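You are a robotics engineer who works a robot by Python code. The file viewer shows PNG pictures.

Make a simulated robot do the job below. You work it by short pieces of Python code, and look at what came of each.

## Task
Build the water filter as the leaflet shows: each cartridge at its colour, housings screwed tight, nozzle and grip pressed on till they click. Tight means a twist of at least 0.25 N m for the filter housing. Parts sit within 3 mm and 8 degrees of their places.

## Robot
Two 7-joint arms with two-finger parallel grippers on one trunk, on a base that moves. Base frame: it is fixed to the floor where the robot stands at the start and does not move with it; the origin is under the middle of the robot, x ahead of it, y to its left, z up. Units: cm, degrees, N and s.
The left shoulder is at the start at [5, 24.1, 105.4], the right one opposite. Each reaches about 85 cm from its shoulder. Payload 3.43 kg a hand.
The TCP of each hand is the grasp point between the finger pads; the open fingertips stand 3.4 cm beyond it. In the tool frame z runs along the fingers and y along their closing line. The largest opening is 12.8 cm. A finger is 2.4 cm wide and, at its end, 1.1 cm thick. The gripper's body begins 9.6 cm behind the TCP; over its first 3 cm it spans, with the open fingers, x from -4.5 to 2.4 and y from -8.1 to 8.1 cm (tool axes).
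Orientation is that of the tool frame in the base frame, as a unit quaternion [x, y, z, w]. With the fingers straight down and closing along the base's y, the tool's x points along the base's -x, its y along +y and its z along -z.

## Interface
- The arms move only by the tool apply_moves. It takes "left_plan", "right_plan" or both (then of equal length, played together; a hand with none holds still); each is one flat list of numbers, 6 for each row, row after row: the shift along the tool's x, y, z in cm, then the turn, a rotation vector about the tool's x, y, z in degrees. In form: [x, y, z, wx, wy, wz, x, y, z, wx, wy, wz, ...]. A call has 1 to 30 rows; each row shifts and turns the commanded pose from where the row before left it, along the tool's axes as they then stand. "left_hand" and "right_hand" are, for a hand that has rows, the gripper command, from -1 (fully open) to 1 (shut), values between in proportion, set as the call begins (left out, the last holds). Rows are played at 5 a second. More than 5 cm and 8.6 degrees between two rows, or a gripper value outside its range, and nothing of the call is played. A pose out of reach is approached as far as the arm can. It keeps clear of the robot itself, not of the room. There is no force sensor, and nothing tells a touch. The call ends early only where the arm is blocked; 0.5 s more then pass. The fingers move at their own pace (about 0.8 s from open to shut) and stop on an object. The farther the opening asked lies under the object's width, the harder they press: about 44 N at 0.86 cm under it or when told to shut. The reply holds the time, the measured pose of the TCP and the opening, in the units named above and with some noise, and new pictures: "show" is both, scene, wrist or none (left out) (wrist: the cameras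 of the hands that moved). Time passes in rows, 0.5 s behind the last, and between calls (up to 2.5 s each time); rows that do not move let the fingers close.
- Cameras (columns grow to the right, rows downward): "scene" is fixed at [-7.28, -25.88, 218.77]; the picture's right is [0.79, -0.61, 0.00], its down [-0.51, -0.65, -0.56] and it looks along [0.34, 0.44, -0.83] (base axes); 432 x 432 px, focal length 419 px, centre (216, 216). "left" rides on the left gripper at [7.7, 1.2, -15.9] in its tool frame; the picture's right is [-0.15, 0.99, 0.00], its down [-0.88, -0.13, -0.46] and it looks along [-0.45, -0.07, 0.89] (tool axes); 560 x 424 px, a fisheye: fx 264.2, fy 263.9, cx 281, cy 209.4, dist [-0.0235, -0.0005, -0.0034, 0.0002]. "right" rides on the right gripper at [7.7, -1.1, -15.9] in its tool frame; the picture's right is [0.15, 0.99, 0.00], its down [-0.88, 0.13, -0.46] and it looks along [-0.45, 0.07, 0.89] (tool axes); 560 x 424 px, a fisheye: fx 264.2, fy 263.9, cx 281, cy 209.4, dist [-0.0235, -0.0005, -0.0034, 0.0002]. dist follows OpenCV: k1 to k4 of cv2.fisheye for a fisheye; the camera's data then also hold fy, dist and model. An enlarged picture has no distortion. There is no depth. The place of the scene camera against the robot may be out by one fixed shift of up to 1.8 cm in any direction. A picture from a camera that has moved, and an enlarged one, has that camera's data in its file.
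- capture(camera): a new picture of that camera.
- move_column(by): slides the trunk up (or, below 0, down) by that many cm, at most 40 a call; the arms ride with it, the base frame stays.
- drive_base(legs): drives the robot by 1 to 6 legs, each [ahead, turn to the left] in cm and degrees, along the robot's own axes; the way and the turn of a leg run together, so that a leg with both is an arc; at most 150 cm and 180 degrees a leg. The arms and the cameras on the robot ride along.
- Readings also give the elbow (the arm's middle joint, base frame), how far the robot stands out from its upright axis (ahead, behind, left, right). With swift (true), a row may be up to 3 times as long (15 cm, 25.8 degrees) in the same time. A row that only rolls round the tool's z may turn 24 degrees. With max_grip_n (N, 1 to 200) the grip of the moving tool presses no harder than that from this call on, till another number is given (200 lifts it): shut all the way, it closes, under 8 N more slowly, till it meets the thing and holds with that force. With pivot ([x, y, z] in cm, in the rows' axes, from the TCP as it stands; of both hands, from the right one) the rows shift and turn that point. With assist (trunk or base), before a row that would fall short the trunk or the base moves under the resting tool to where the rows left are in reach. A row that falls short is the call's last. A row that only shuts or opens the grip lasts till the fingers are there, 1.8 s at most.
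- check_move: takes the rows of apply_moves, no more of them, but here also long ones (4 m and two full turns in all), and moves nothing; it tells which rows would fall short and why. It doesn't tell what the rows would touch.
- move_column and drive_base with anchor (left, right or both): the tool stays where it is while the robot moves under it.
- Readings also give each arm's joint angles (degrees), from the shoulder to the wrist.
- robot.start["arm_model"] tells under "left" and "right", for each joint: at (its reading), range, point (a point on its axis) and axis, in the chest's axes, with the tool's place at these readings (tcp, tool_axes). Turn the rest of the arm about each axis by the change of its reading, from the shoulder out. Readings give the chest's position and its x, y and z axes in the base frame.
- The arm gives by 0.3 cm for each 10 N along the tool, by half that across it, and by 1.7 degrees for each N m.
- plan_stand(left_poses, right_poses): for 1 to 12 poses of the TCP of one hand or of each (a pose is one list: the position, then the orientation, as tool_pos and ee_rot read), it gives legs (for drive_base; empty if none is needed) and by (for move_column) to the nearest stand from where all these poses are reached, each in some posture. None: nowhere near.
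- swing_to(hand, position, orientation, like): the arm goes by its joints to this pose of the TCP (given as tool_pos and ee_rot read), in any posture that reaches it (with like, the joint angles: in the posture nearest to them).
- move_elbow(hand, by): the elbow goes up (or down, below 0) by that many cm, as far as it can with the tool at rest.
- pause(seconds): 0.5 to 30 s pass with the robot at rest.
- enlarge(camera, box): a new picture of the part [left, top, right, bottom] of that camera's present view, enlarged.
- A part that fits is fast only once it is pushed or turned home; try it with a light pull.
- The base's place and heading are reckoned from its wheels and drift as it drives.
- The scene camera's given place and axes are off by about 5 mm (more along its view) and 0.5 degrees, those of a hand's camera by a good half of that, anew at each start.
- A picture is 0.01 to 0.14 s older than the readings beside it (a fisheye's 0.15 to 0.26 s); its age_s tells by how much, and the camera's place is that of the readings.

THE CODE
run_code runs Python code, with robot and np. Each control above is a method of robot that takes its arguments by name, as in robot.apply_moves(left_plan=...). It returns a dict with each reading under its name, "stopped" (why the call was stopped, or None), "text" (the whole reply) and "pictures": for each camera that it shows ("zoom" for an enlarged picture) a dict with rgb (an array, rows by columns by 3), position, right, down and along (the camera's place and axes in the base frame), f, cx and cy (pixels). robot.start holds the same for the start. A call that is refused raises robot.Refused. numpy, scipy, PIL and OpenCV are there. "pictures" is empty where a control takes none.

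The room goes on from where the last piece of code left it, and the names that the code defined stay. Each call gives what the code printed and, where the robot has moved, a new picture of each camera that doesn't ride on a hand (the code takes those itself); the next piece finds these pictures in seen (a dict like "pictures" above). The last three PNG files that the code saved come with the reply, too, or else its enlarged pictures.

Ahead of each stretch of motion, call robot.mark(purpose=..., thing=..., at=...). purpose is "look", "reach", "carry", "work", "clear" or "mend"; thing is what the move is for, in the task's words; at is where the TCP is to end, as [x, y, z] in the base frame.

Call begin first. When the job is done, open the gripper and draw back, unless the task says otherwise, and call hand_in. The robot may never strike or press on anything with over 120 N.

Request:
begin()

```text
The code runs in /workdir/runs/start0.
t: 0.0
left_tool_pos: [40.63, 17.05, 104.82]
left_ee_rot: [0.0, 1.0, 0.0, 0.0]
left_gripper_width: 12.82
left_joint angles: [110.4, 37.1, -73.4, 98.2, 112.2, -115.2, 68.5]
left_elbow: [28.98, 41.22, 114.94]
right_tool_pos: [34.17, -14.83, 109.13]
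right_ee_rot: [0.0, 1.0, -0.001, 0.0]
right_gripper_width: 12.77
right_joint angles: [119.5, 35.9, -72.9, 103.4, -55.6, 115.2, -100.8]
right_elbow: [27.31, -40.7, 118.85]
trunk travel left (down, up): [-22.5, 17.6]
robot x, y, heading: [0.02, -0.47, 0.0]
stands out: [45.1, 28.0, 48.1, 47.4]
chest position: [0.11, 0.09, 105.41]
chest axes: [[1.0, 0.0, 0.0], [0.0, 1.0, 0.0], [0.0, 0.0, 1.0]]
at 0 s; pictures: scene
```

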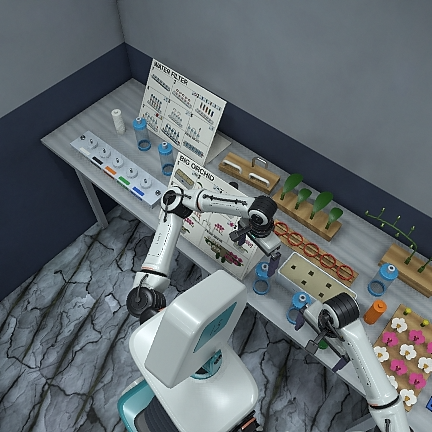

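```python
print(robot.start.keys())
print(robot.start['text'] if 'text' in robot.start else '')
from PIL import Image
import os
def save(p,name):
    Image.fromarray(p['rgb']).save(name)
r=robot.enlarge(camera='scene',box=[135,50,245,170])
print(r['text'])
p=r['pictures']['zoom'];print({k:v for k,v in p.items() if k!='rgb'},p['rgb'].shape)
save(p,'z1.png')
r=robot.enlarge(camera='scene',box=[60,100,190,230]);save(r['pictures']['zoom'],'z2.png')
r=robot.enlarge(camera='scene',box=[232,200,432,400]);save(r['pictures']['zoom'],'z3.png')
print(robot.start['arm_model'])
```

```text
dict_keys(['stopped', 'text', 't', 'left_tool_pos', 'left_ee_rot', 'left_gripper_width', 'left_joint angles', 'left_elbow', 'right_tool_pos', 'right_ee_rot', 'right_gripper_width', 'right_joint angles', 'right_elbow', 'trunk travel left (down, up)', 'robot x, y, heading', 'stands out', 'chest position', 'chest axes', 'pictures', 'arm_model'])
t: 0.0
left_tool_pos: [40.63, 17.05, 104.82]
left_ee_rot: [0.0, 1.0, 0.0, 0.0]
left_gripper_width: 12.82
left_joint angles: [110.4, 37.1, -73.4, 98.2, 112.2, -115.2, 68.5]
left_elbow: [28.98, 41.22, 114.94]
right_tool_pos: [34.17, -14.83, 109.13]
right_ee_rot: [0.0, 1.0, -0.001, 0.0]
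right_gripper_width: 12.77
right_joint angles: [119.5, 35.9, -72.9, 103.4, -55.6, 115.2, -100.8]
right_elbow: [27.31, -40.7, 118.85]
trunk travel left (down, up): [-22.5, 17.6]
robot x, y, heading: [0.02, -0.47, 0.0]
stands out: [45.1, 28.0, 48.1, 47.4]
chest position: [0.11, 0.09, 105.41]
chest axes: [[1.0, 0.0, 0.0], [0.0, 1.0, 0.0], [0.0, 0.0, 1.0]]
3.60 times; it has an f, cx and cy of its own
{'position': array([ -7.28, -25.88, 218.77]), 'right': array([ 0.7888, -0.6146,  0.    ]), 'down': array([-0.51  , -0.6545, -0.5581]), 'along': array([ 0.343 ,  0.4403, -0.8298]), 'f': 1509.4, 'cx': 309.6, 'cy': 597.6, 'age_s': 0.101} (432, 432, 3)
{'left': {'at': [110.43, 37.15, -73.38, 98.18, 112.24, -115.17, 68.51], 'range': [[-66.0, 170.0], [-23.0, 147.0], [-147.0, 147.0], [2.0, 144.0], [-164.0, 164.0], [-115.0, 115.0], [-172.0, 172.0]], 'point': [[5.0, 17.67, 0.0], [5.0, 24.11, 0.0], [11.95, 29.73, 2.59], [29.04, 41.31, 9.56], [33.83, 34.2, 14.33], [40.59, 17.03, 23.02], [40.59, 17.02, 17.52]], 'axis': [[0.0, -1.0, 0.0], [-0.349, 0.0, 0.9371], [-0.747, -0.6039, -0.2782], [0.4963, -0.228, -0.8377], [-0.3316, 0.8419, -0.4257], [-0.9305, -0.3663, 0.0003], [0.0001, 0.0005, 1.0]], 'slides': [False, False, False, False, False, False, False], 'tcp': [40.59, 17.02, -0.58], 'tool_axes': [[-1.0, 0.0001, 0.0001], [0.0001, 1.0, -0.0005], [-0.0001, -0.0005, -1.0]]}, 'right': {'at': [119.53, 35.88, -72.91, 103.36, -55.59, 115.16, -100.85], 'range': [[-66.0, 170.0], [-23.0, 147.0], [-147.0, 147.0], [2.0, 144.0], [-164.0, 164.0], [-115.0, 115.0], [-172.0, 172.0]], 'point': [[5.0, -17.68, 0.0], [5.0, -24.12, 0.0], [11.56, -29.57, 3.71], [27.54, -40.74, 13.44], [30.7, -32.99, 18.55], [34.18, -14.85, 27.23], [34.18, -14.85, 21.73]], 'axis': [[0.0, -1.0, 0.0], [0.4929, 0.0, -0.8701], [0.7049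, -0.5861, 0.3994], [-0.6211, -0.2382, 0.7467], [0.1704, 0.8889, 0.4253], [-0.9821, 0.1883, 0.0], [0.0, 0.0001, -1.0]], 'slides': [False, False, False, False, False, False, False], 'tcp': [34.18, -14.85, 3.63], 'tool_axes': [[-1.0, 0.0001, 0.0], [0.0001, 1.0, 0.0001], [0.0, 0.0001, -1.0]]}}
at 0 s; pictures: z1.png, z2.png, z3.png
```

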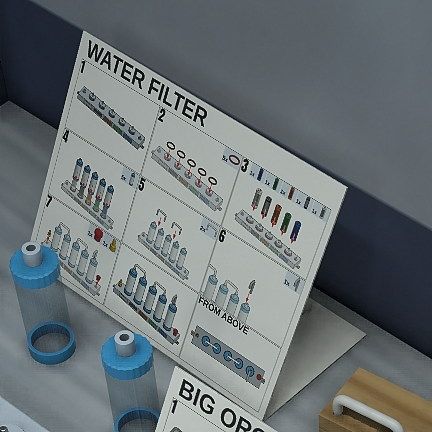

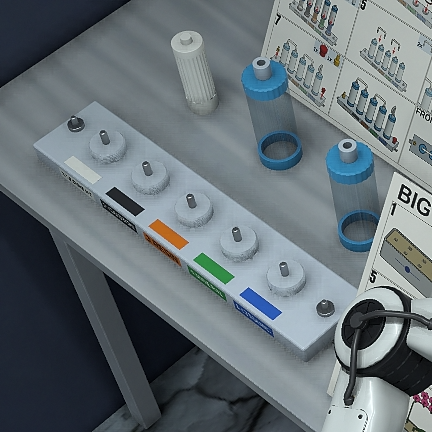

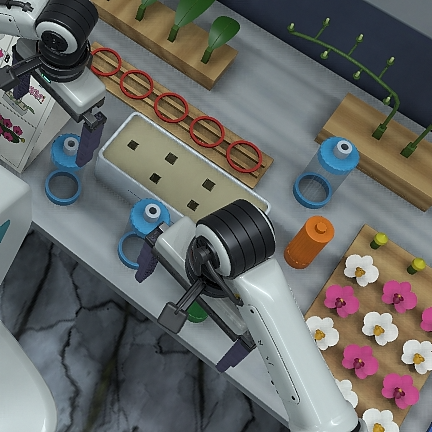

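```python
def zoom(cam,box,name,scale=2):
    r=robot.enlarge(camera=cam,box=box);p=r['pictures']['zoom']
    im=Image.fromarray(p['rgb']); 
    if scale!=1: im=im.resize((im.width*scale,im.height*scale),Image.LANCZOS)
    im.save(name); return p
zoom('scene',[140,60,195,115],'z1.png');zoom('scene',[178,80,230,132],'z2.png');zoom('scene',[138,105,208,175],'z3.png')
```

```text
at 0 s; pictures: z1.png, z2.png, z3.png
```

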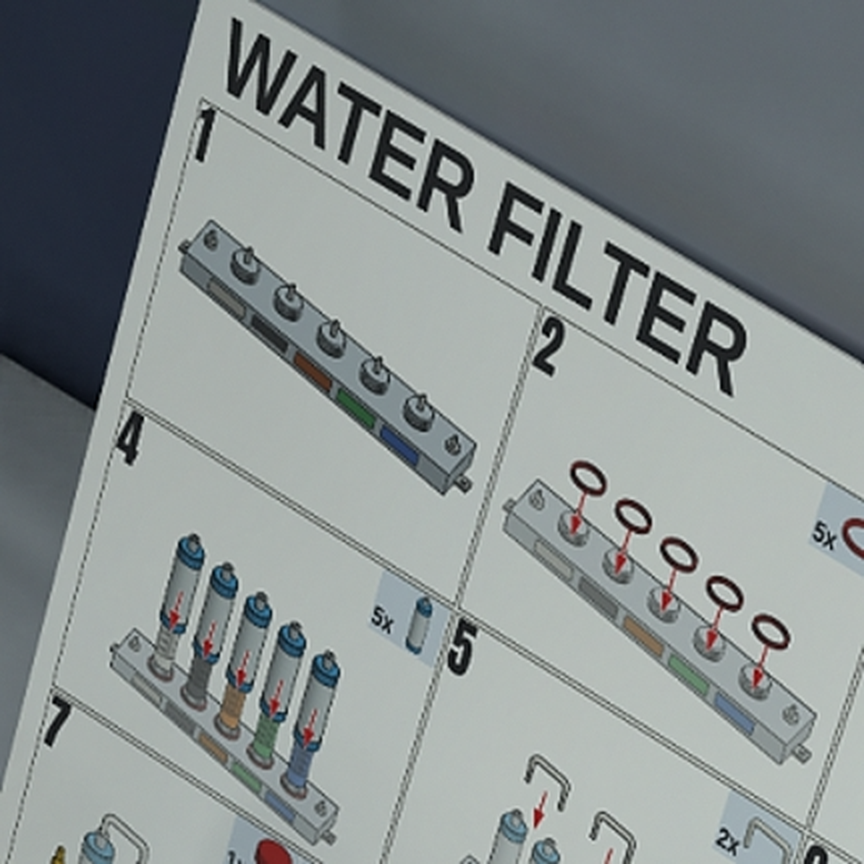

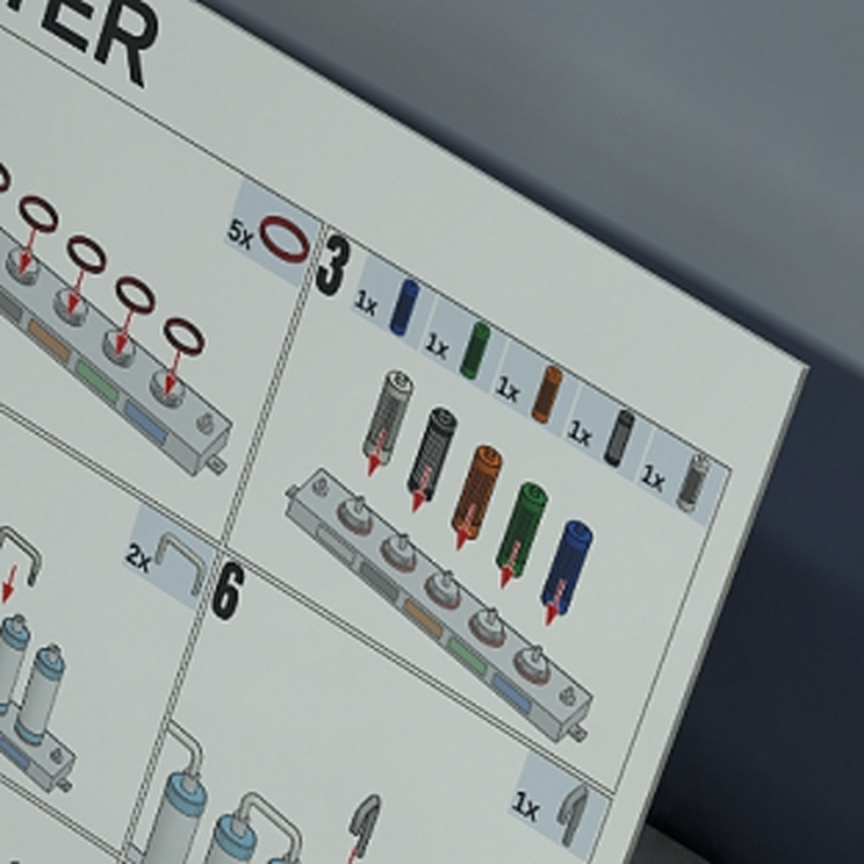

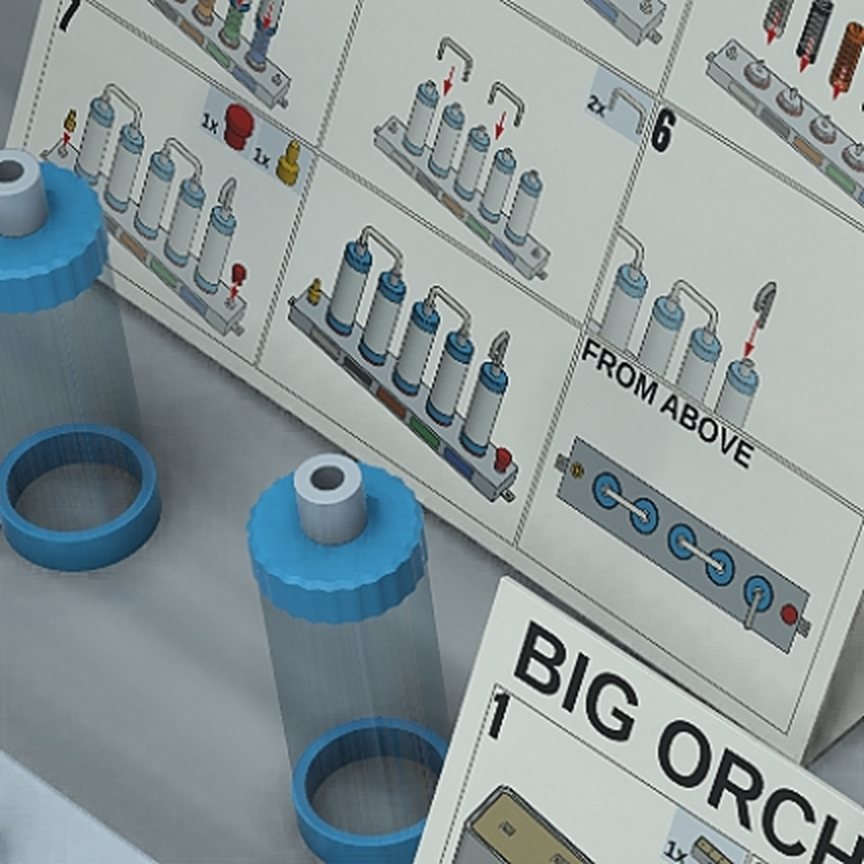

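```python
for c in ['left','right']:
    r=robot.capture(camera=c);p=r['pictures'][c];print({k:v for k,v in p.items() if k!='rgb'})
    Image.fromarray(p['rgb']).resize((1120,848),Image.LANCZOS).save(c+'.png')
r=robot.capture(camera='scene');p=r['pictures']['scene'];Image.fromarray(p['rgb']).resize((1296,1296),Image.LANCZOS).save('scene.png')
```

```text
{'position': array([ 32.86,  18.09, 120.6 ]), 'right': array([ 0.1469,  0.9891, -0.0011]), 'down': array([ 0.8808, -0.1303,  0.4552]), 'along': array([ 0.4501, -0.0678, -0.8903]), 'f': 264.2, 'cx': 281.0, 'cy': 209.4, 'fy': 263.9, 'dist': array([-0.0235, -0.0005, -0.0034,  0.0002]), 'model': 'fisheye', 'age_s': 0.22}
{'position': array([ 26.47, -15.88, 124.86]), 'right': array([-1.477e-01,  9.890e-01, -6.000e-04]), 'down': array([0.8803, 0.1318, 0.4556]), 'along': array([ 0.4507,  0.0668, -0.8902]), 'f': 264.2, 'cx': 281.0, 'cy': 209.4, 'fy': 263.9, 'dist': array([-0.0235, -0.0005, -0.0034,  0.0002]), 'model': 'fisheye', 'age_s': 0.231}
at 0 s; pictures: left.png, right.png, scene.png
```

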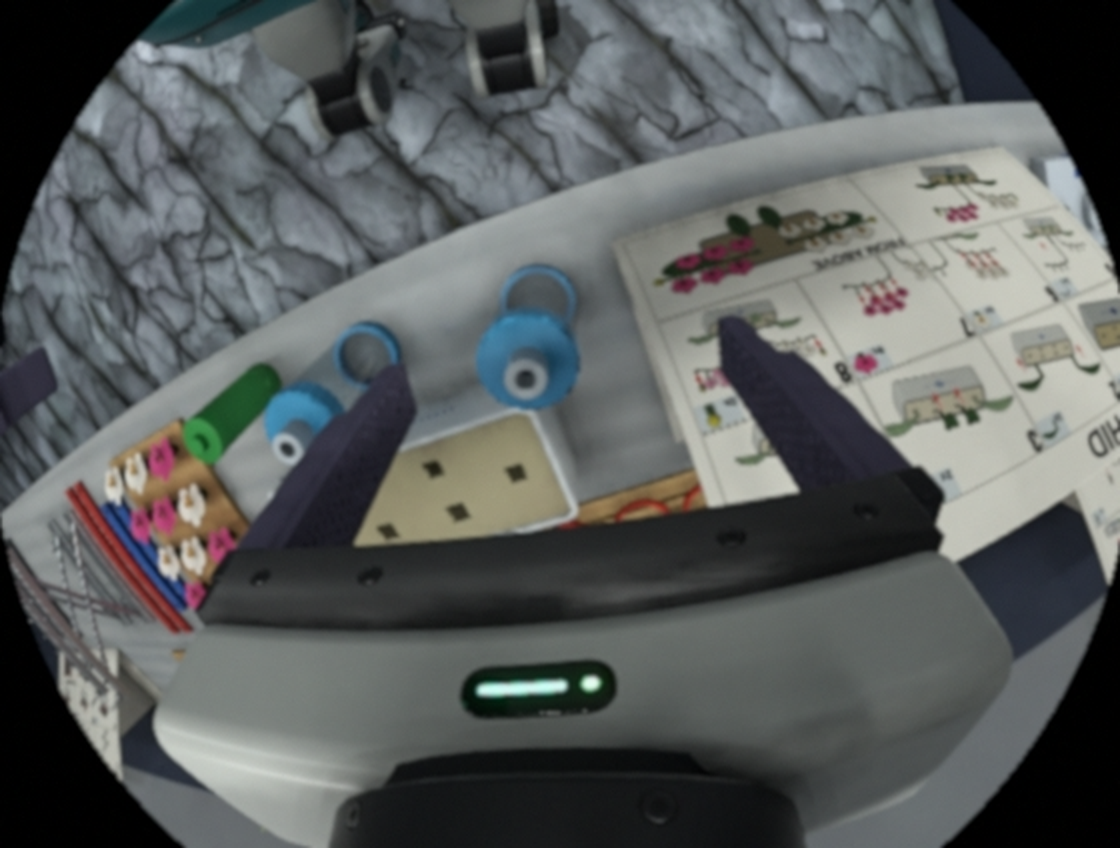

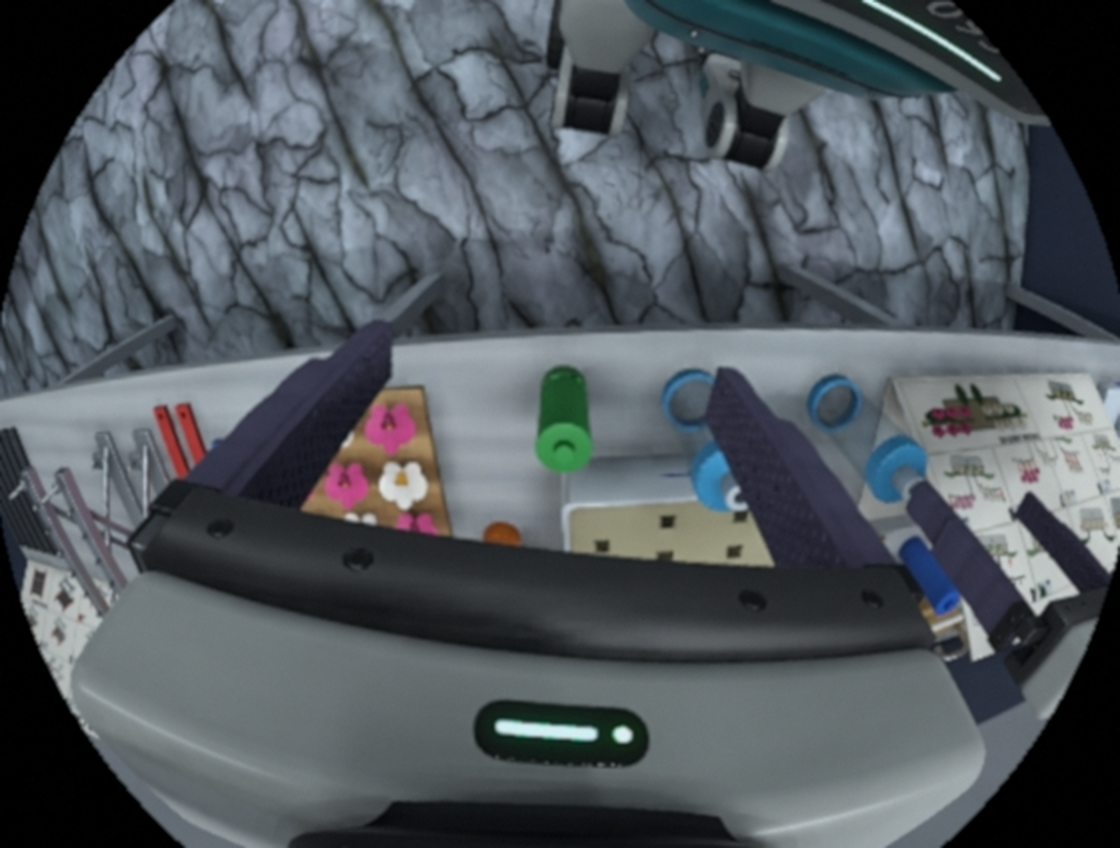

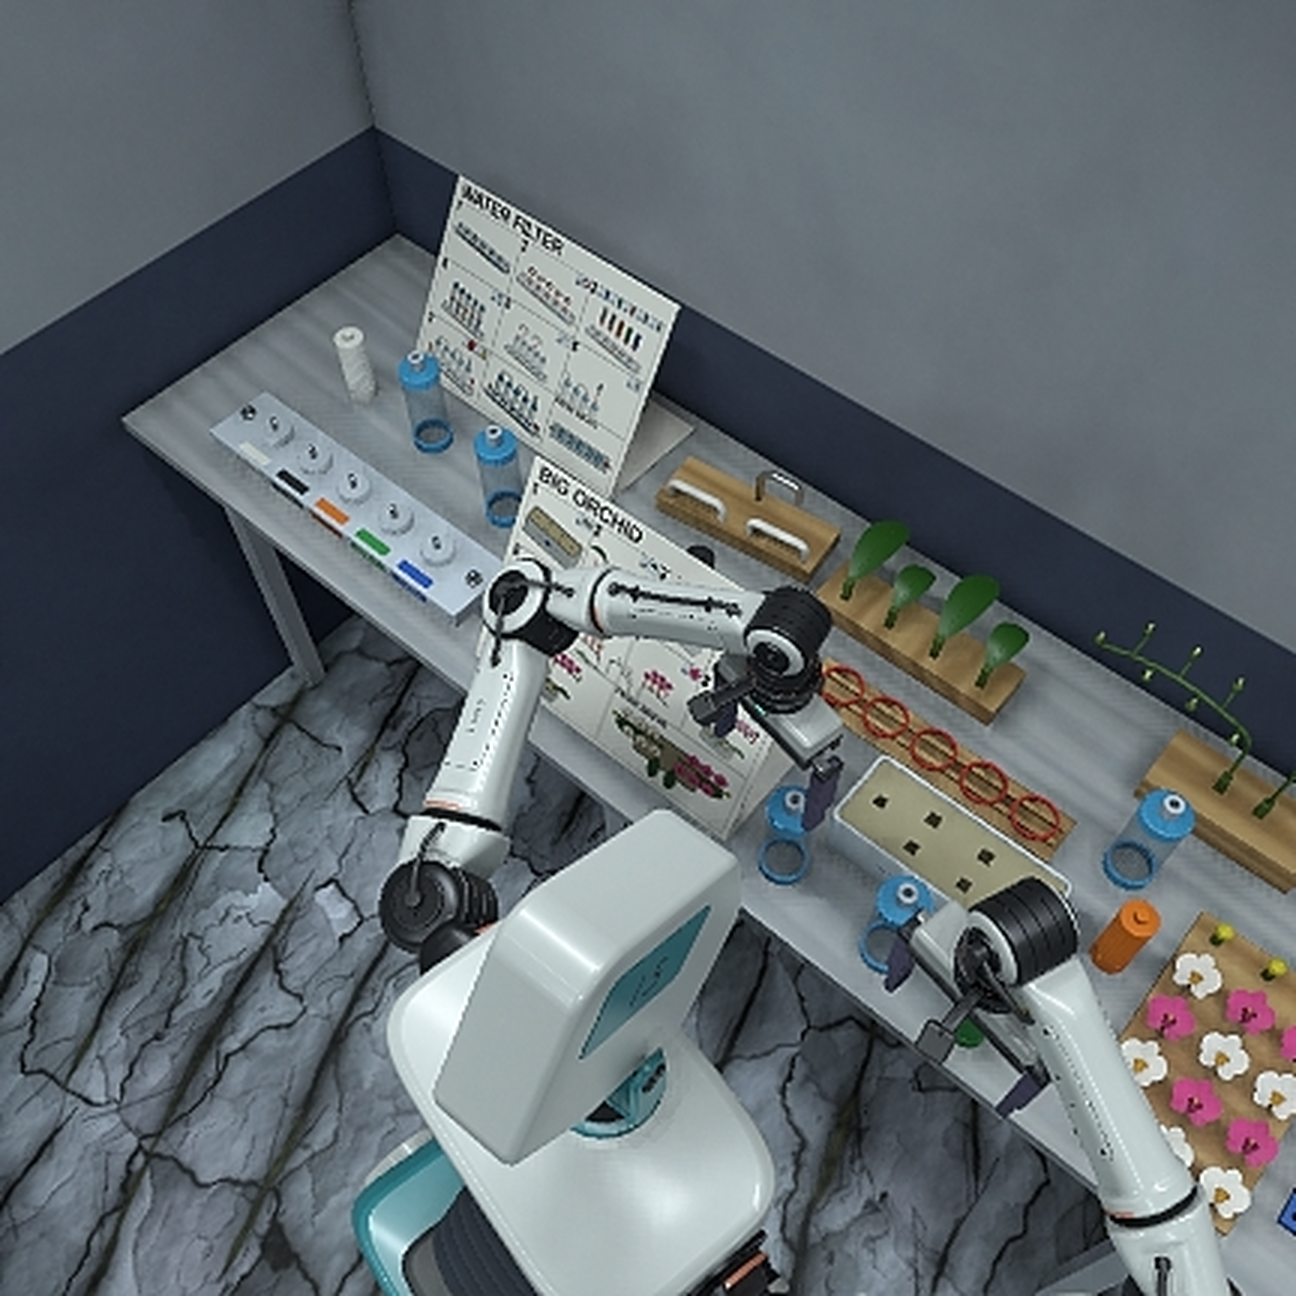

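```python
import cv2
from scipy.spatial.transform import Rotation as Rot
Z={}
Z['a']=zoom('scene',[205,135,285,215],'z1.png');Z['b']=zoom('scene',[262,200,362,300],'z2.png');Z['c']=zoom('scene',[65,120,165,220],'z3.png')
```

```text
at 0 s; pictures: z1.png, z2.png, z3.png
```

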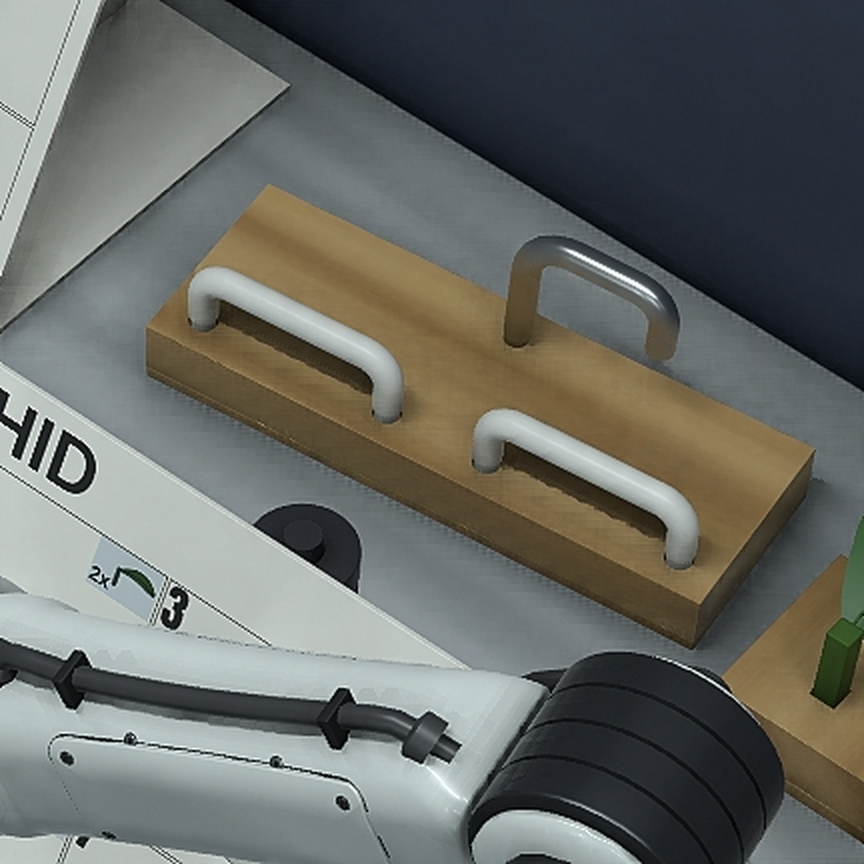

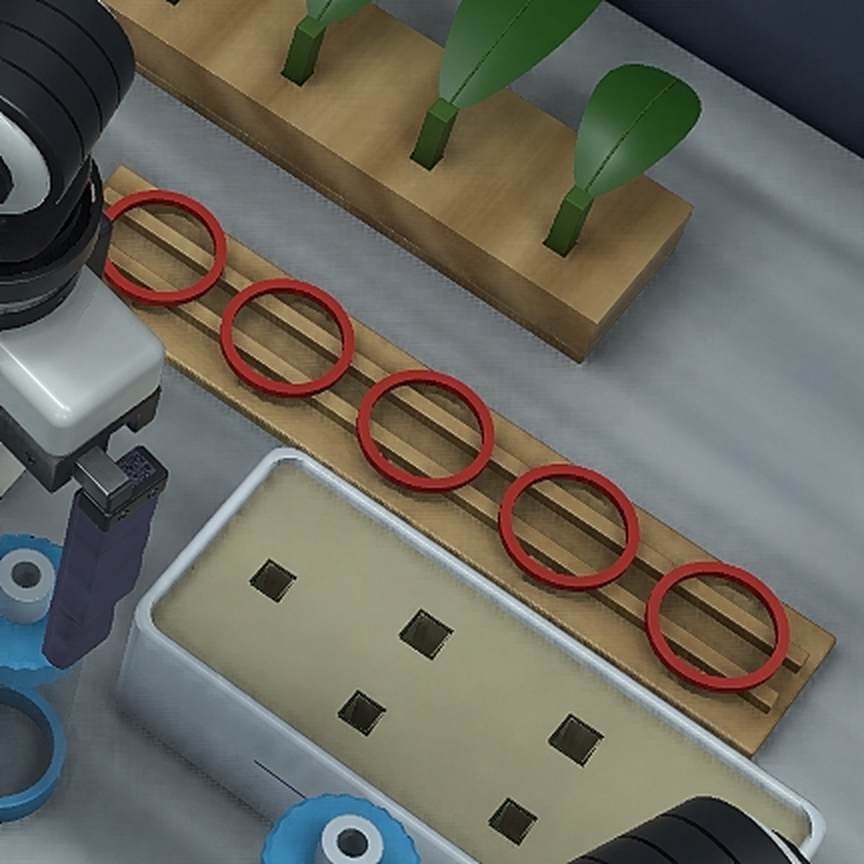

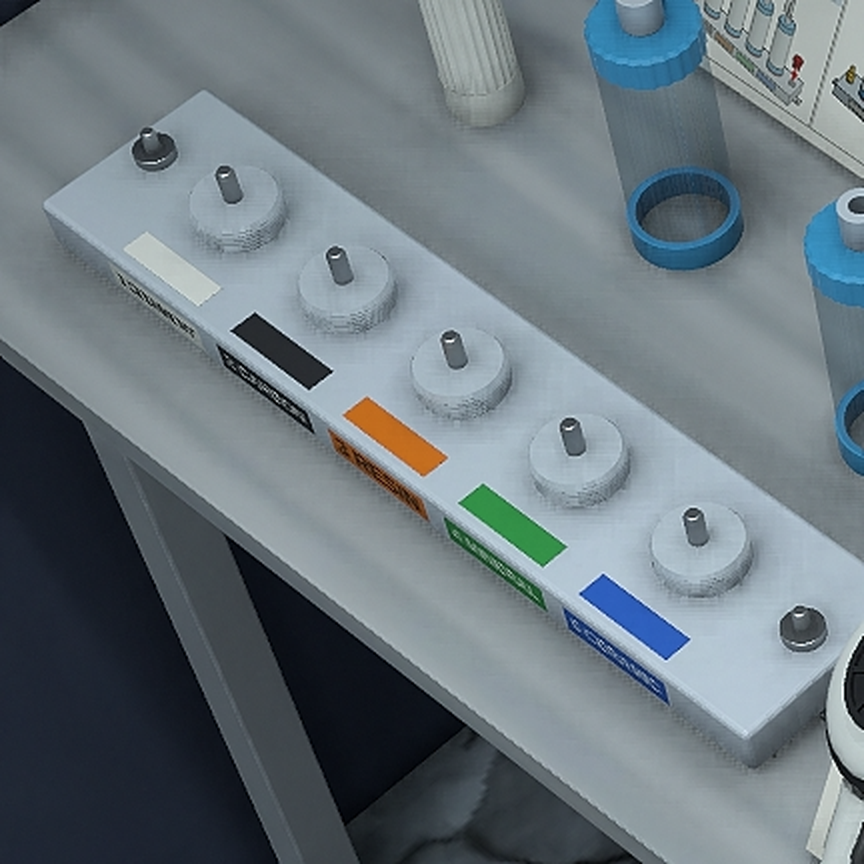

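```python
Z['r1']=zoom('right',[400,200,540,340],'z1.png');Z['r2']=zoom('right',[0,170,160,330],'z2.png');Z['l1']=zoom('left',[220,110,380,270],'z3.png')
```

```text
at 0 s; pictures: z1.png, z2.png, z3.png
```

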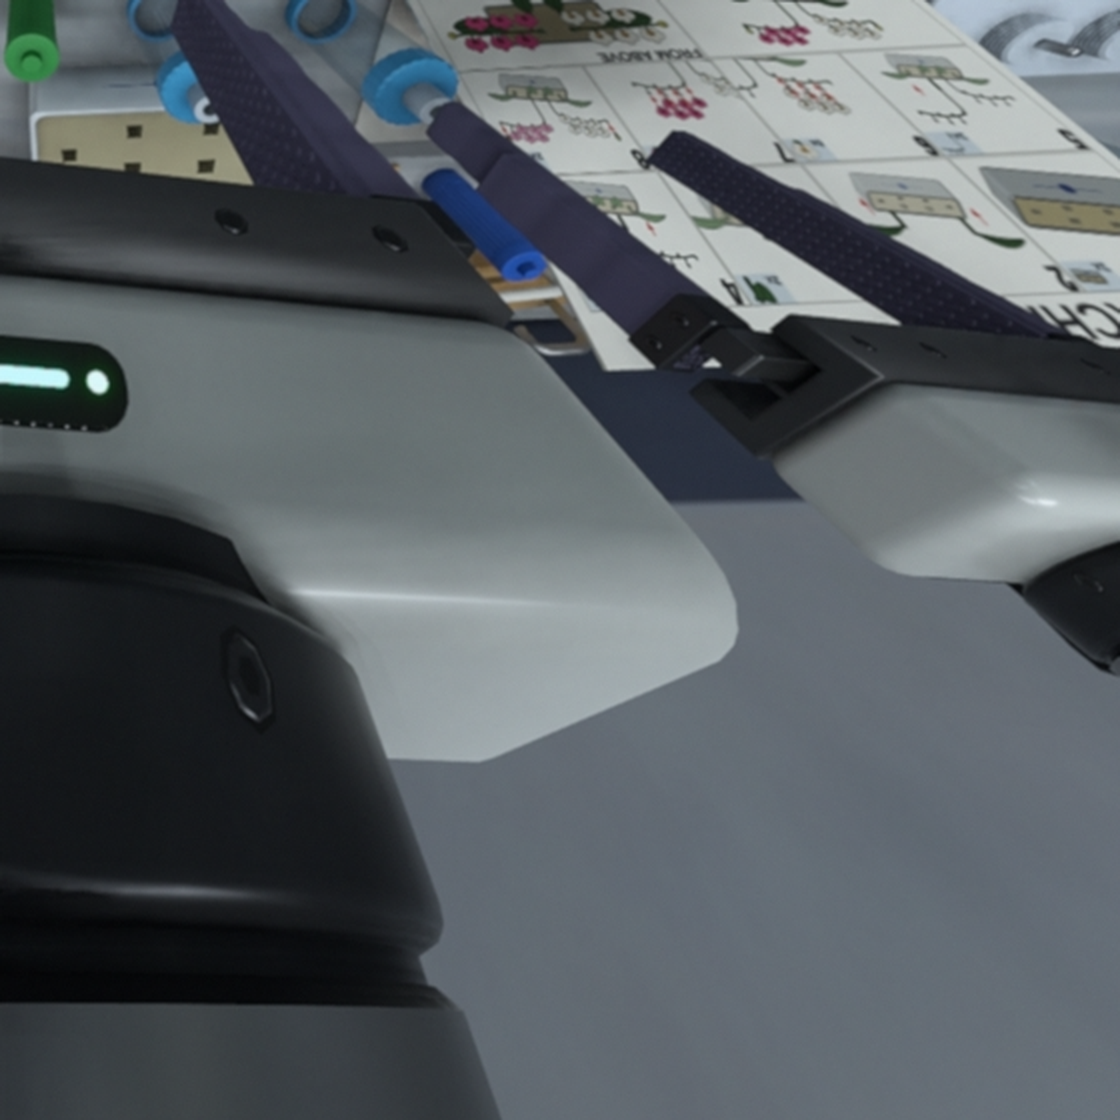

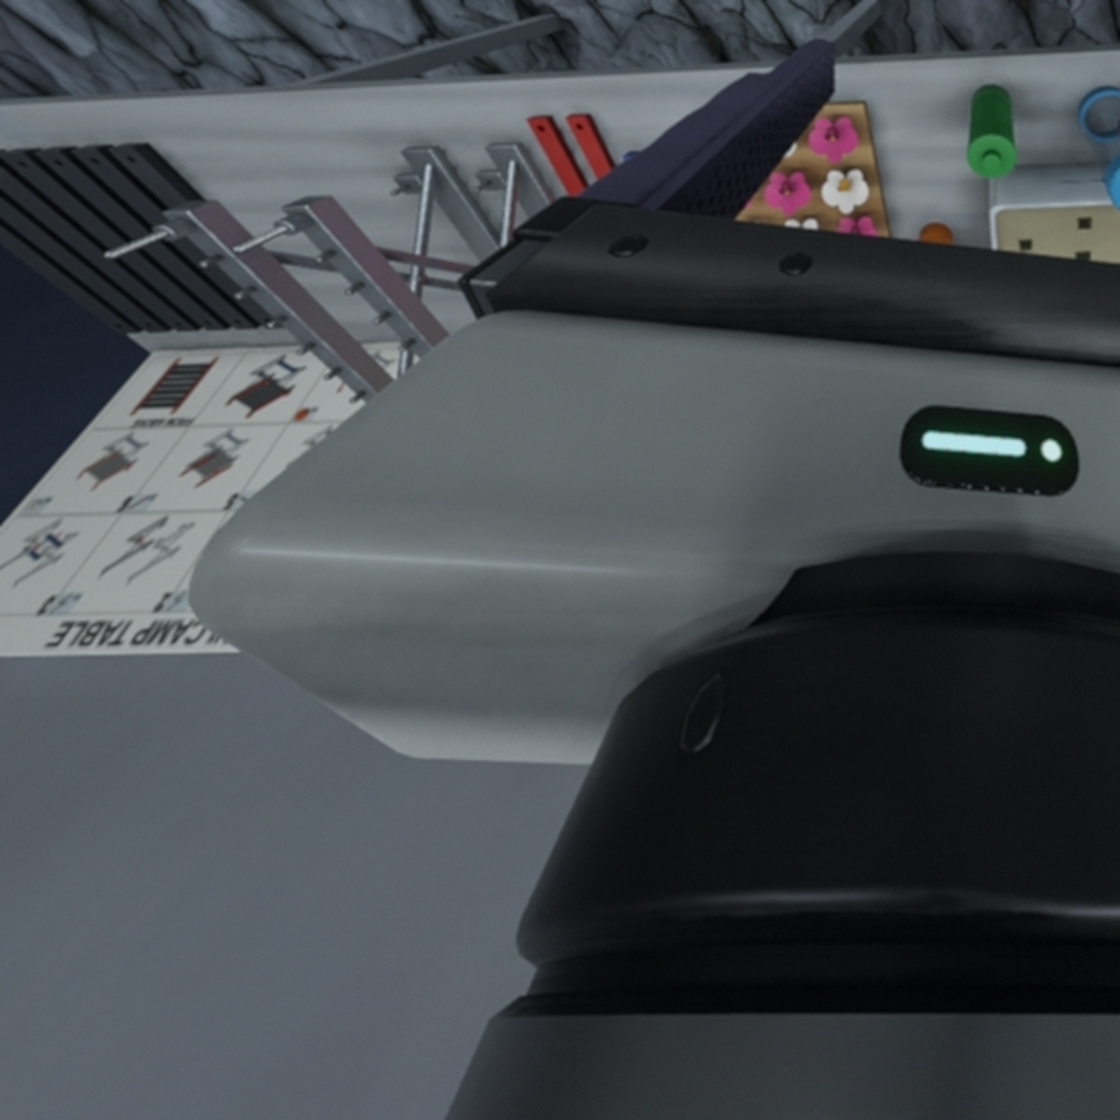

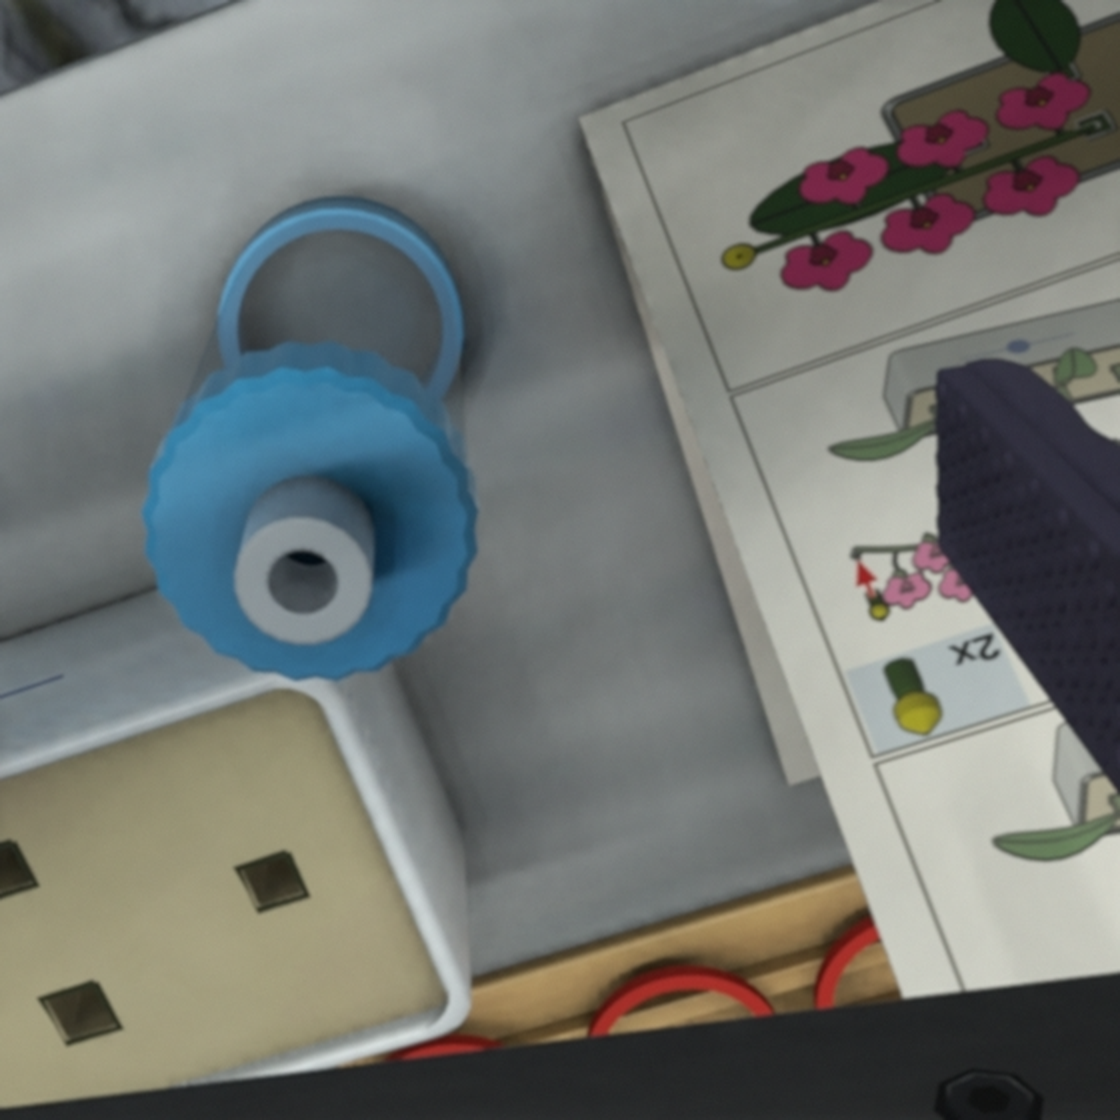

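```python
def ray(p,u,v):
    x=(u-p['cx'])/p['f']; y=(v-p['cy'])/p.get('fy',p['f'])
    if p.get('model')=='fisheye':
        td=np.hypot(x,y); k=p['dist']; th=td
        for _ in range(20):
            th=td/(1+k[0]*th**2+k[1]*th**4+k[2]*th**6+k[3]*th**8)
        s=np.sin(th)/max(td,1e-9); d=np.array([x*s,y*s,np.cos(th)])
    else: d=np.array([x,y,1.])
    w=d[0]*np.array(p['right'])+d[1]*np.array(p['down'])+d[2]*np.array(p['along'])
    return np.array(p['position'],float),w/np.linalg.norm(w)
def proj(p,X):
    X=np.atleast_2d(np.array(X,float))-p['position']
    c=np.stack([X@p['right'],X@p['down'],X@p['along']],1)
    if p.get('model')=='fisheye':
        r=np.hypot(c[:,0],c[:,1]);th=np.arctan2(r,c[:,2]);k=p['dist']
        td=th*(1+k[0]*th**2+k[1]*th**4+k[2]*th**6+k[3]*th**8)
        x=c[:,0]/np.maximum(r,1e-9)*td;y=c[:,1]/np.maximum(r,1e-9)*td
    else: x=c[:,0]/c[:,2];y=c[:,1]/c[:,2]
    return np.stack([p['cx']+p['f']*x,p['cy']+p.get('fy',p['f'])*y],1).squeeze()
def atz(p,u,v,z):
    o,d=ray(p,u,v);return o+d*(z-o[2])/d[2]
def tri(*rays):
    A=np.zeros((3,3));b=np.zeros(3)
    for o,d in rays:
        M=np.eye(3)-np.outer(d,d);A+=M;b+=M@o
    X=np.linalg.solve(A,b)
    return X,[round(float(np.linalg.norm(np.cross(X-o,d))),2) for o,d in rays]
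def sc(p,s):
    q=dict(p);q['f']=p['f']*s;q['cx']=p['cx']*s+ (s-1)/2*0;q['cy']=p['cy']*s
    if 'fy' in p:q['fy']=p['fy']*s
    return q
np.set_printoptions(precision=2,suppress=True,linewidth=160)
for k,p in Z.items(): print(k,{a:b for a,b in p.items() if a!='rgb'},p['rgb'].shape)
S0=robot.capture(camera='scene')['pictures']['scene'];L0=robot.capture(camera='left')['pictures']['left'];R0=robot.capture(camera='right')['pictures']['right']
print({a:b for a,b in S0.items() if a!='rgb'})
# housing top holes
print('H3 top',tri(ray(sc(S0,3),793,799),ray(sc(L0,2),525,379),ray(sc(Z['b'],2),26,574),ray(sc(Z['l1'],2),303,582)))
print('H4 top',tri(ray(sc(S0,3),907,892),ray(sc(L0,2),287,448),ray(sc(Z['b'],2),352,843)))
print('H3 bot',tri(ray(sc(S0,3),784,857),ray(sc(L0,2),538,301),ray(sc(R0,2),834,402)))
print('H4 bot',tri(ray(sc(L0,2),367,356),ray(sc(R0,2),692,401)))
print('green top',tri(ray(sc(L0,2),202,442),ray(sc(R0,2),564,448)))
print('pot hole',tri(ray(sc(Z['b'],2),273,580),ray(sc(Z['l1'],2),273,881)))
print('pot hole',tri(ray(sc(Z['b'],2),426,634),ray(sc(Z['l1'],2),80,1012)))
```

```text
a {'position': array([ -7.28, -25.88, 218.77]), 'right': array([ 0.79, -0.61,  0.  ]), 'down': array([-0.51, -0.65, -0.56]), 'along': array([ 0.34,  0.44, -0.83]), 'f': 2264.2, 'cx': 59.4, 'cy': 437.4, 'age_s': 0.101} (432, 432, 3)
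b {'position': array([ -7.28, -25.88, 218.77]), 'right': array([ 0.79, -0.61,  0.  ]), 'down': array([-0.51, -0.65, -0.56]), 'along': array([ 0.34,  0.44, -0.83]), 'f': 1811.3, 'cx': -198.7, 'cy': 69.1, 'age_s': 0.101} (432, 432, 3)
c {'position': array([ -7.28, -25.88, 218.77]), 'right': array([ 0.79, -0.61,  0.  ]), 'down': array([-0.51, -0.65, -0.56]), 'along': array([ 0.34,  0.44, -0.83]), 'f': 1811.3, 'cx': 652.3, 'cy': 414.7, 'age_s': 0.101} (432, 432, 3)
r1 {'position': array([ 26.47, -15.88, 124.86]), 'right': array([-0.15,  0.99, -0.  ]), 'down': array([0.88, 0.13, 0.46]), 'along': array([ 0.45,  0.07, -0.89]), 'f': 254.3, 'cx': 14.5, 'cy': 14.5, 'age_s': 0.231} (560, 560, 3)
r2 {'position': array([ 26.47, -15.88, 124.86]), 'right': array([-0.15,  0.99, -0.  ]), 'down': array([0.88, 0.13, 0.46]), 'along': array([ 0.45,  0.07, -0.89]), 'f': 230.7, 'cx': 494.6, 'cy': 65.1, 'age_s': 0.231} (560, 560, 3)
l1 {'position': array([ 32.86,  18.09, 120.6 ]), 'right': array([ 0.15,  0.99, -0.  ]), 'down': array([ 0.88, -0.13,  0.46]), 'along': array([ 0.45, -0.07, -0.89]), 'f': 839.1, 'cx': 208.9, 'cy': 352.4, 'age_s': 0.22} (560, 560, 3)
{'position': array([ -7.28, -25.88, 218.77]), 'right': array([ 0.79, -0.61,  0.  ]), 'down': array([-0.51, -0.65, -0.56]), 'along': array([ 0.34,  0.44, -0.83]), 'f': 419.3, 'cx': 216.0, 'cy': 216.0, 'age_s': 0.101}
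H3 top (array([44.09, 14.42, 94.11]), [0.41, 0.51, 0.55, 0.43])
H4 top (array([46.04, -1.34, 94.98]), [0.31, 0.64, 0.34])
H3 bot (array([43.13, 14.32, 80.84]), [1.09, 0.67, 0.43])
H4 bot (array([45.08, -0.58, 80.31]), [0.22, 0.22])
green top (array([ 46.01, -12.79,  90.69]), [0.15, 0.15])
pot hole (array([56.26, 10.95, 84.15]), [0.42, 0.42])
pot hole (array([59.26,  5.19, 84.64]), [0.41, 0.41])
at 0 s; pictures: none, as the robot has not moved
```

```python
S3=sc(S0,3)
T=79
for n,(u,v,z) in dict(tab_FL=(124,418,T),tab_BL=(397,235,T),tab_F2=(1110,1195,T),tab_B2=(1296,790,T),whitebot=(361,390,T),H1bot=(433,437,T+1),H2bot=(505,510,T+1),H5bot=(1128,865,T+1),orangebot=(1110,957,T),
  orch_FR=(727,838,T),orch_TL=(535,458,T+25),wfTL=(459,178,T+30),wfTR=(680,307,T+30),wfBR=(612,498,T),wfback=(694,428,T)).items(): print(n,atz(S3,u,v,z))
c=sc(Z['c'],2)
for n,(u,v,z) in dict(c1=(45,208,T+3),c2=(204,90,T+3),c3=(746,738,T+3),c3b=(752,768,T),p0=(148,131,T+5),b1=(237,198,T+4.5),b2=(347,280,T+4.5),b3=(461,365,T+4.5),b4=(579,453,T+4.5),b5=(702,543,T+4.5),p6=(802,611,T+5)).items(): print(n,atz(c,u,v,z))
b=sc(Z['b'],2)
for n,(u,v,z) in dict(r1=(163,247,T+2),r2=(287,337,T+2),r3=(426,430,T+2),r4=(568,525,T+2),r5=(718,625,T+2),e1=(647,615,T+2),e2=(789,635,T+2)).items(): print(n,atz(b,u,v,z))
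a=sc(Z['a'],2)
for n,(u,v,z) in dict(t1a=(202,323,T+2.5),t1b=(387,415,T+2.5),t2a=(487,466,T+2.5),t2b=(680,562,T+2.5),sp=(517,340,T+2.5),black=(303,535,T+11.5)).items(): print(n,atz(a,u,v,z))
print('blue',atz(sc(Z['r1'],2),523,266,T+11.5),atz(sc(Z['r1'],2),441,183,T))
zoom('left',[40,280,140,380],'z1.png',1);zoom('scene',[330,220,432,330],'z2.png');zoom('scene',[95,90,185,180],'z3.png')
```

```text
tab_FL [ 13.4  130.84  79.  ]
tab_BL [ 69.04 142.27  79.  ]
tab_F2 [ 46.27 -35.01  79.  ]
tab_B2 [101.02 -18.08  79.  ]
whitebot [ 45.01 113.78  79.  ]
H1bot [48.09 97.61 80.  ]
H2bot [48.56 79.2  80.  ]
H5bot [ 76.04 -11.96  80.  ]
orangebot [ 66.07 -18.1   79.  ]
orch_FR [40.96 20.43 79.  ]
orch_TL [ 46.48  65.62 104.  ]
wfTL [ 66.05 111.44 109.  ]
wfTR [ 73.82  71.53 109.  ]
wfBR [62.53 72.26 79.  ]
wfback [80.73 75.73 79.  ]
c1 [ 21.83 116.89  82.  ]
c2 [ 32.35 119.43  82.  ]
c3 [31.99 66.6  82.  ]
c3b [32.13 67.   79.  ]
p0 [ 28.08 116.45  84.  ]
b1 [ 29.55 109.94  83.5 ]
b2 [ 31.17 101.56  83.5 ]
b3 [32.8  93.17 83.5 ]
b4 [34.43 84.78 83.5 ]
b5 [36.13 76.44 83.5 ]
p6 [37.46 69.77 84.  ]
r1 [65.91 27.1  81.  ]
r2 [67.02 20.28 81.  ]
r3 [68.51 13.16 81.  ]
r4 [69.98  6.13 81.  ]
r5 [71.49 -1.04 81.  ]
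e1 [69.48  1.11 81.  ]
e2 [73.5  -3.19 81.  ]
t1a [68.34 65.8  81.5 ]
t1b [71.11 57.63 81.5 ]
t2a [72.53 53.27 81.5 ]
t2b [75.3  45.13 81.5 ]
sp [77.64 57.42 81.5 ]
black [60.01 49.72 90.5 ]
blue [62.8  39.26 90.5 ] [62.88 39.43 79.  ]
at 0 s; pictures: z1.png, z2.png, z3.png
```

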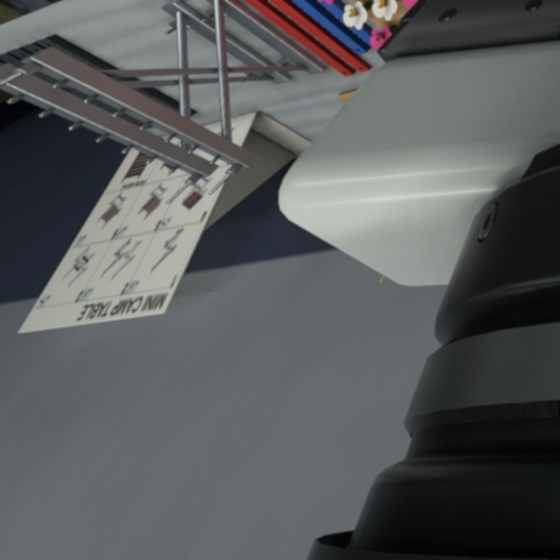

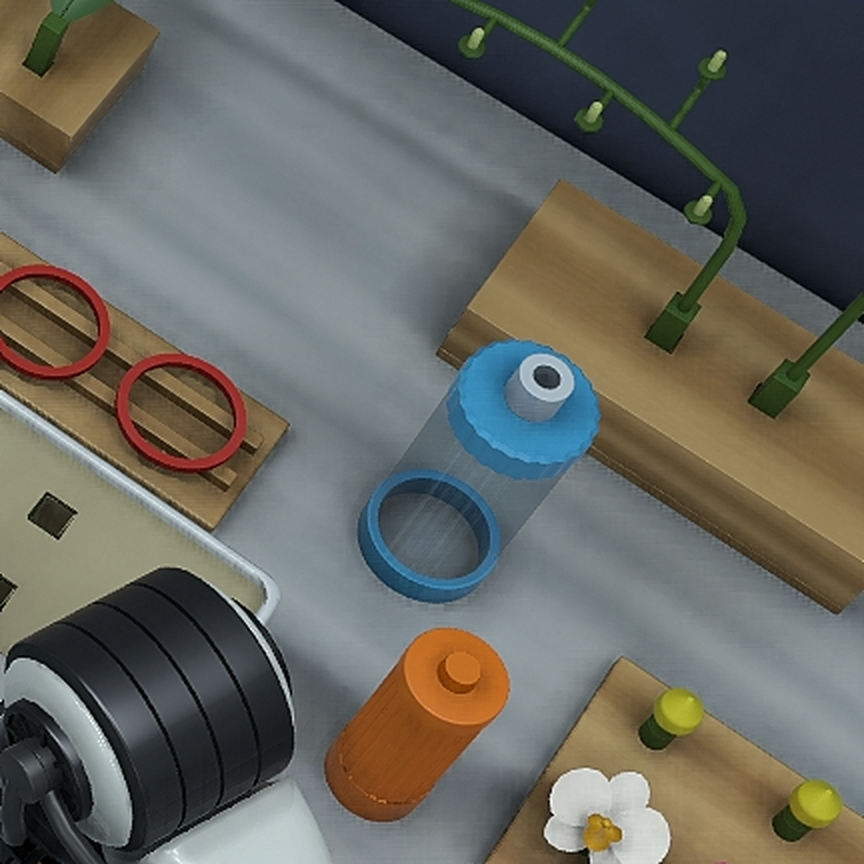

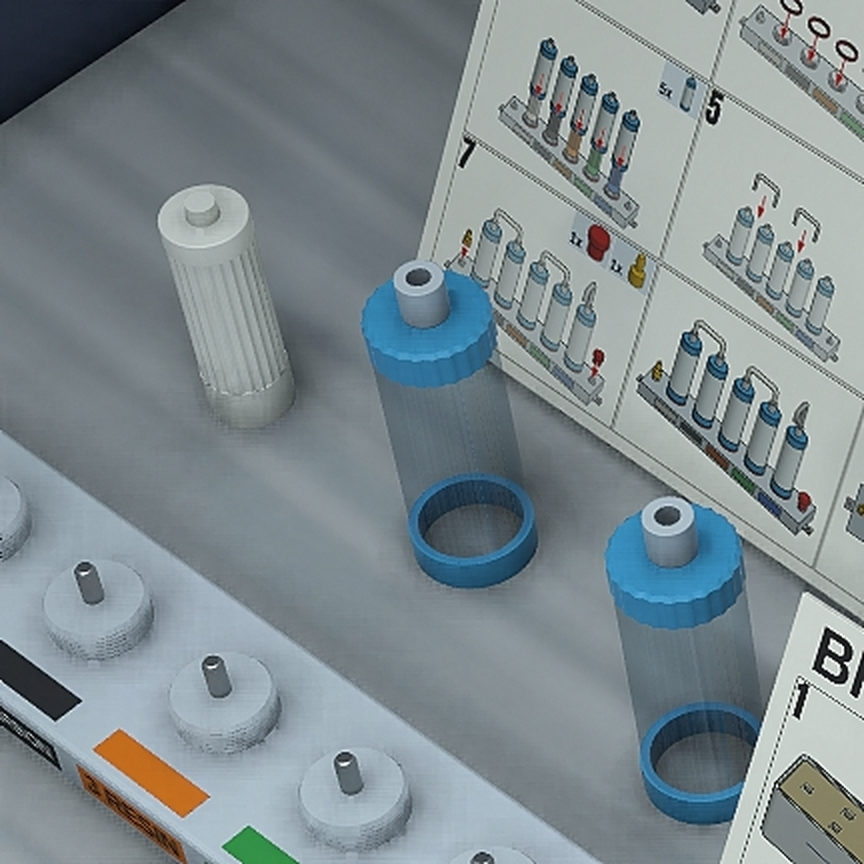

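```python
import time
L2=sc(L0,2);R2=sc(R0,2)
print('casterR',tri(ray(L2,345,112),ray(R2,590,110)),'casterL',tri(ray(L2,503,75),ray(R2,745,145)))
print('legs',atz(S3,312,682,0),atz(R2,437,280,0),atz(R2,790,270,0),atz(R2,1015,292,0),atz(R2,172,322,0))
print('wall',atz(S3,0,905,0),atz(S3,295,668,0))
Z['s1']=zoom('scene',[100,260,272,432],'z1.png');Z['r3']=zoom('right',[260,0,520,130],'z2.png');Z['s2']=zoom('scene',[215,215,335,335],'z3.png')
```

```text
casterR (array([ 16.01, -13.17,  40.69]), [0.01, 0.01]) casterL (array([16.42, 11.85, 41.17]), [0.18, 0.18])
legs [ 23.41 126.06   0.  ] [ 56.57 -42.26   0.  ] [39.19 44.37  0.  ] [ 21.97 132.43   0.  ] [  74.53 -128.46    0.  ]
wall [-46.12 118.57  -0.  ] [ 22.34 131.25   0.  ]
at 0 s; pictures: z1.png, z2.png, z3.png
```

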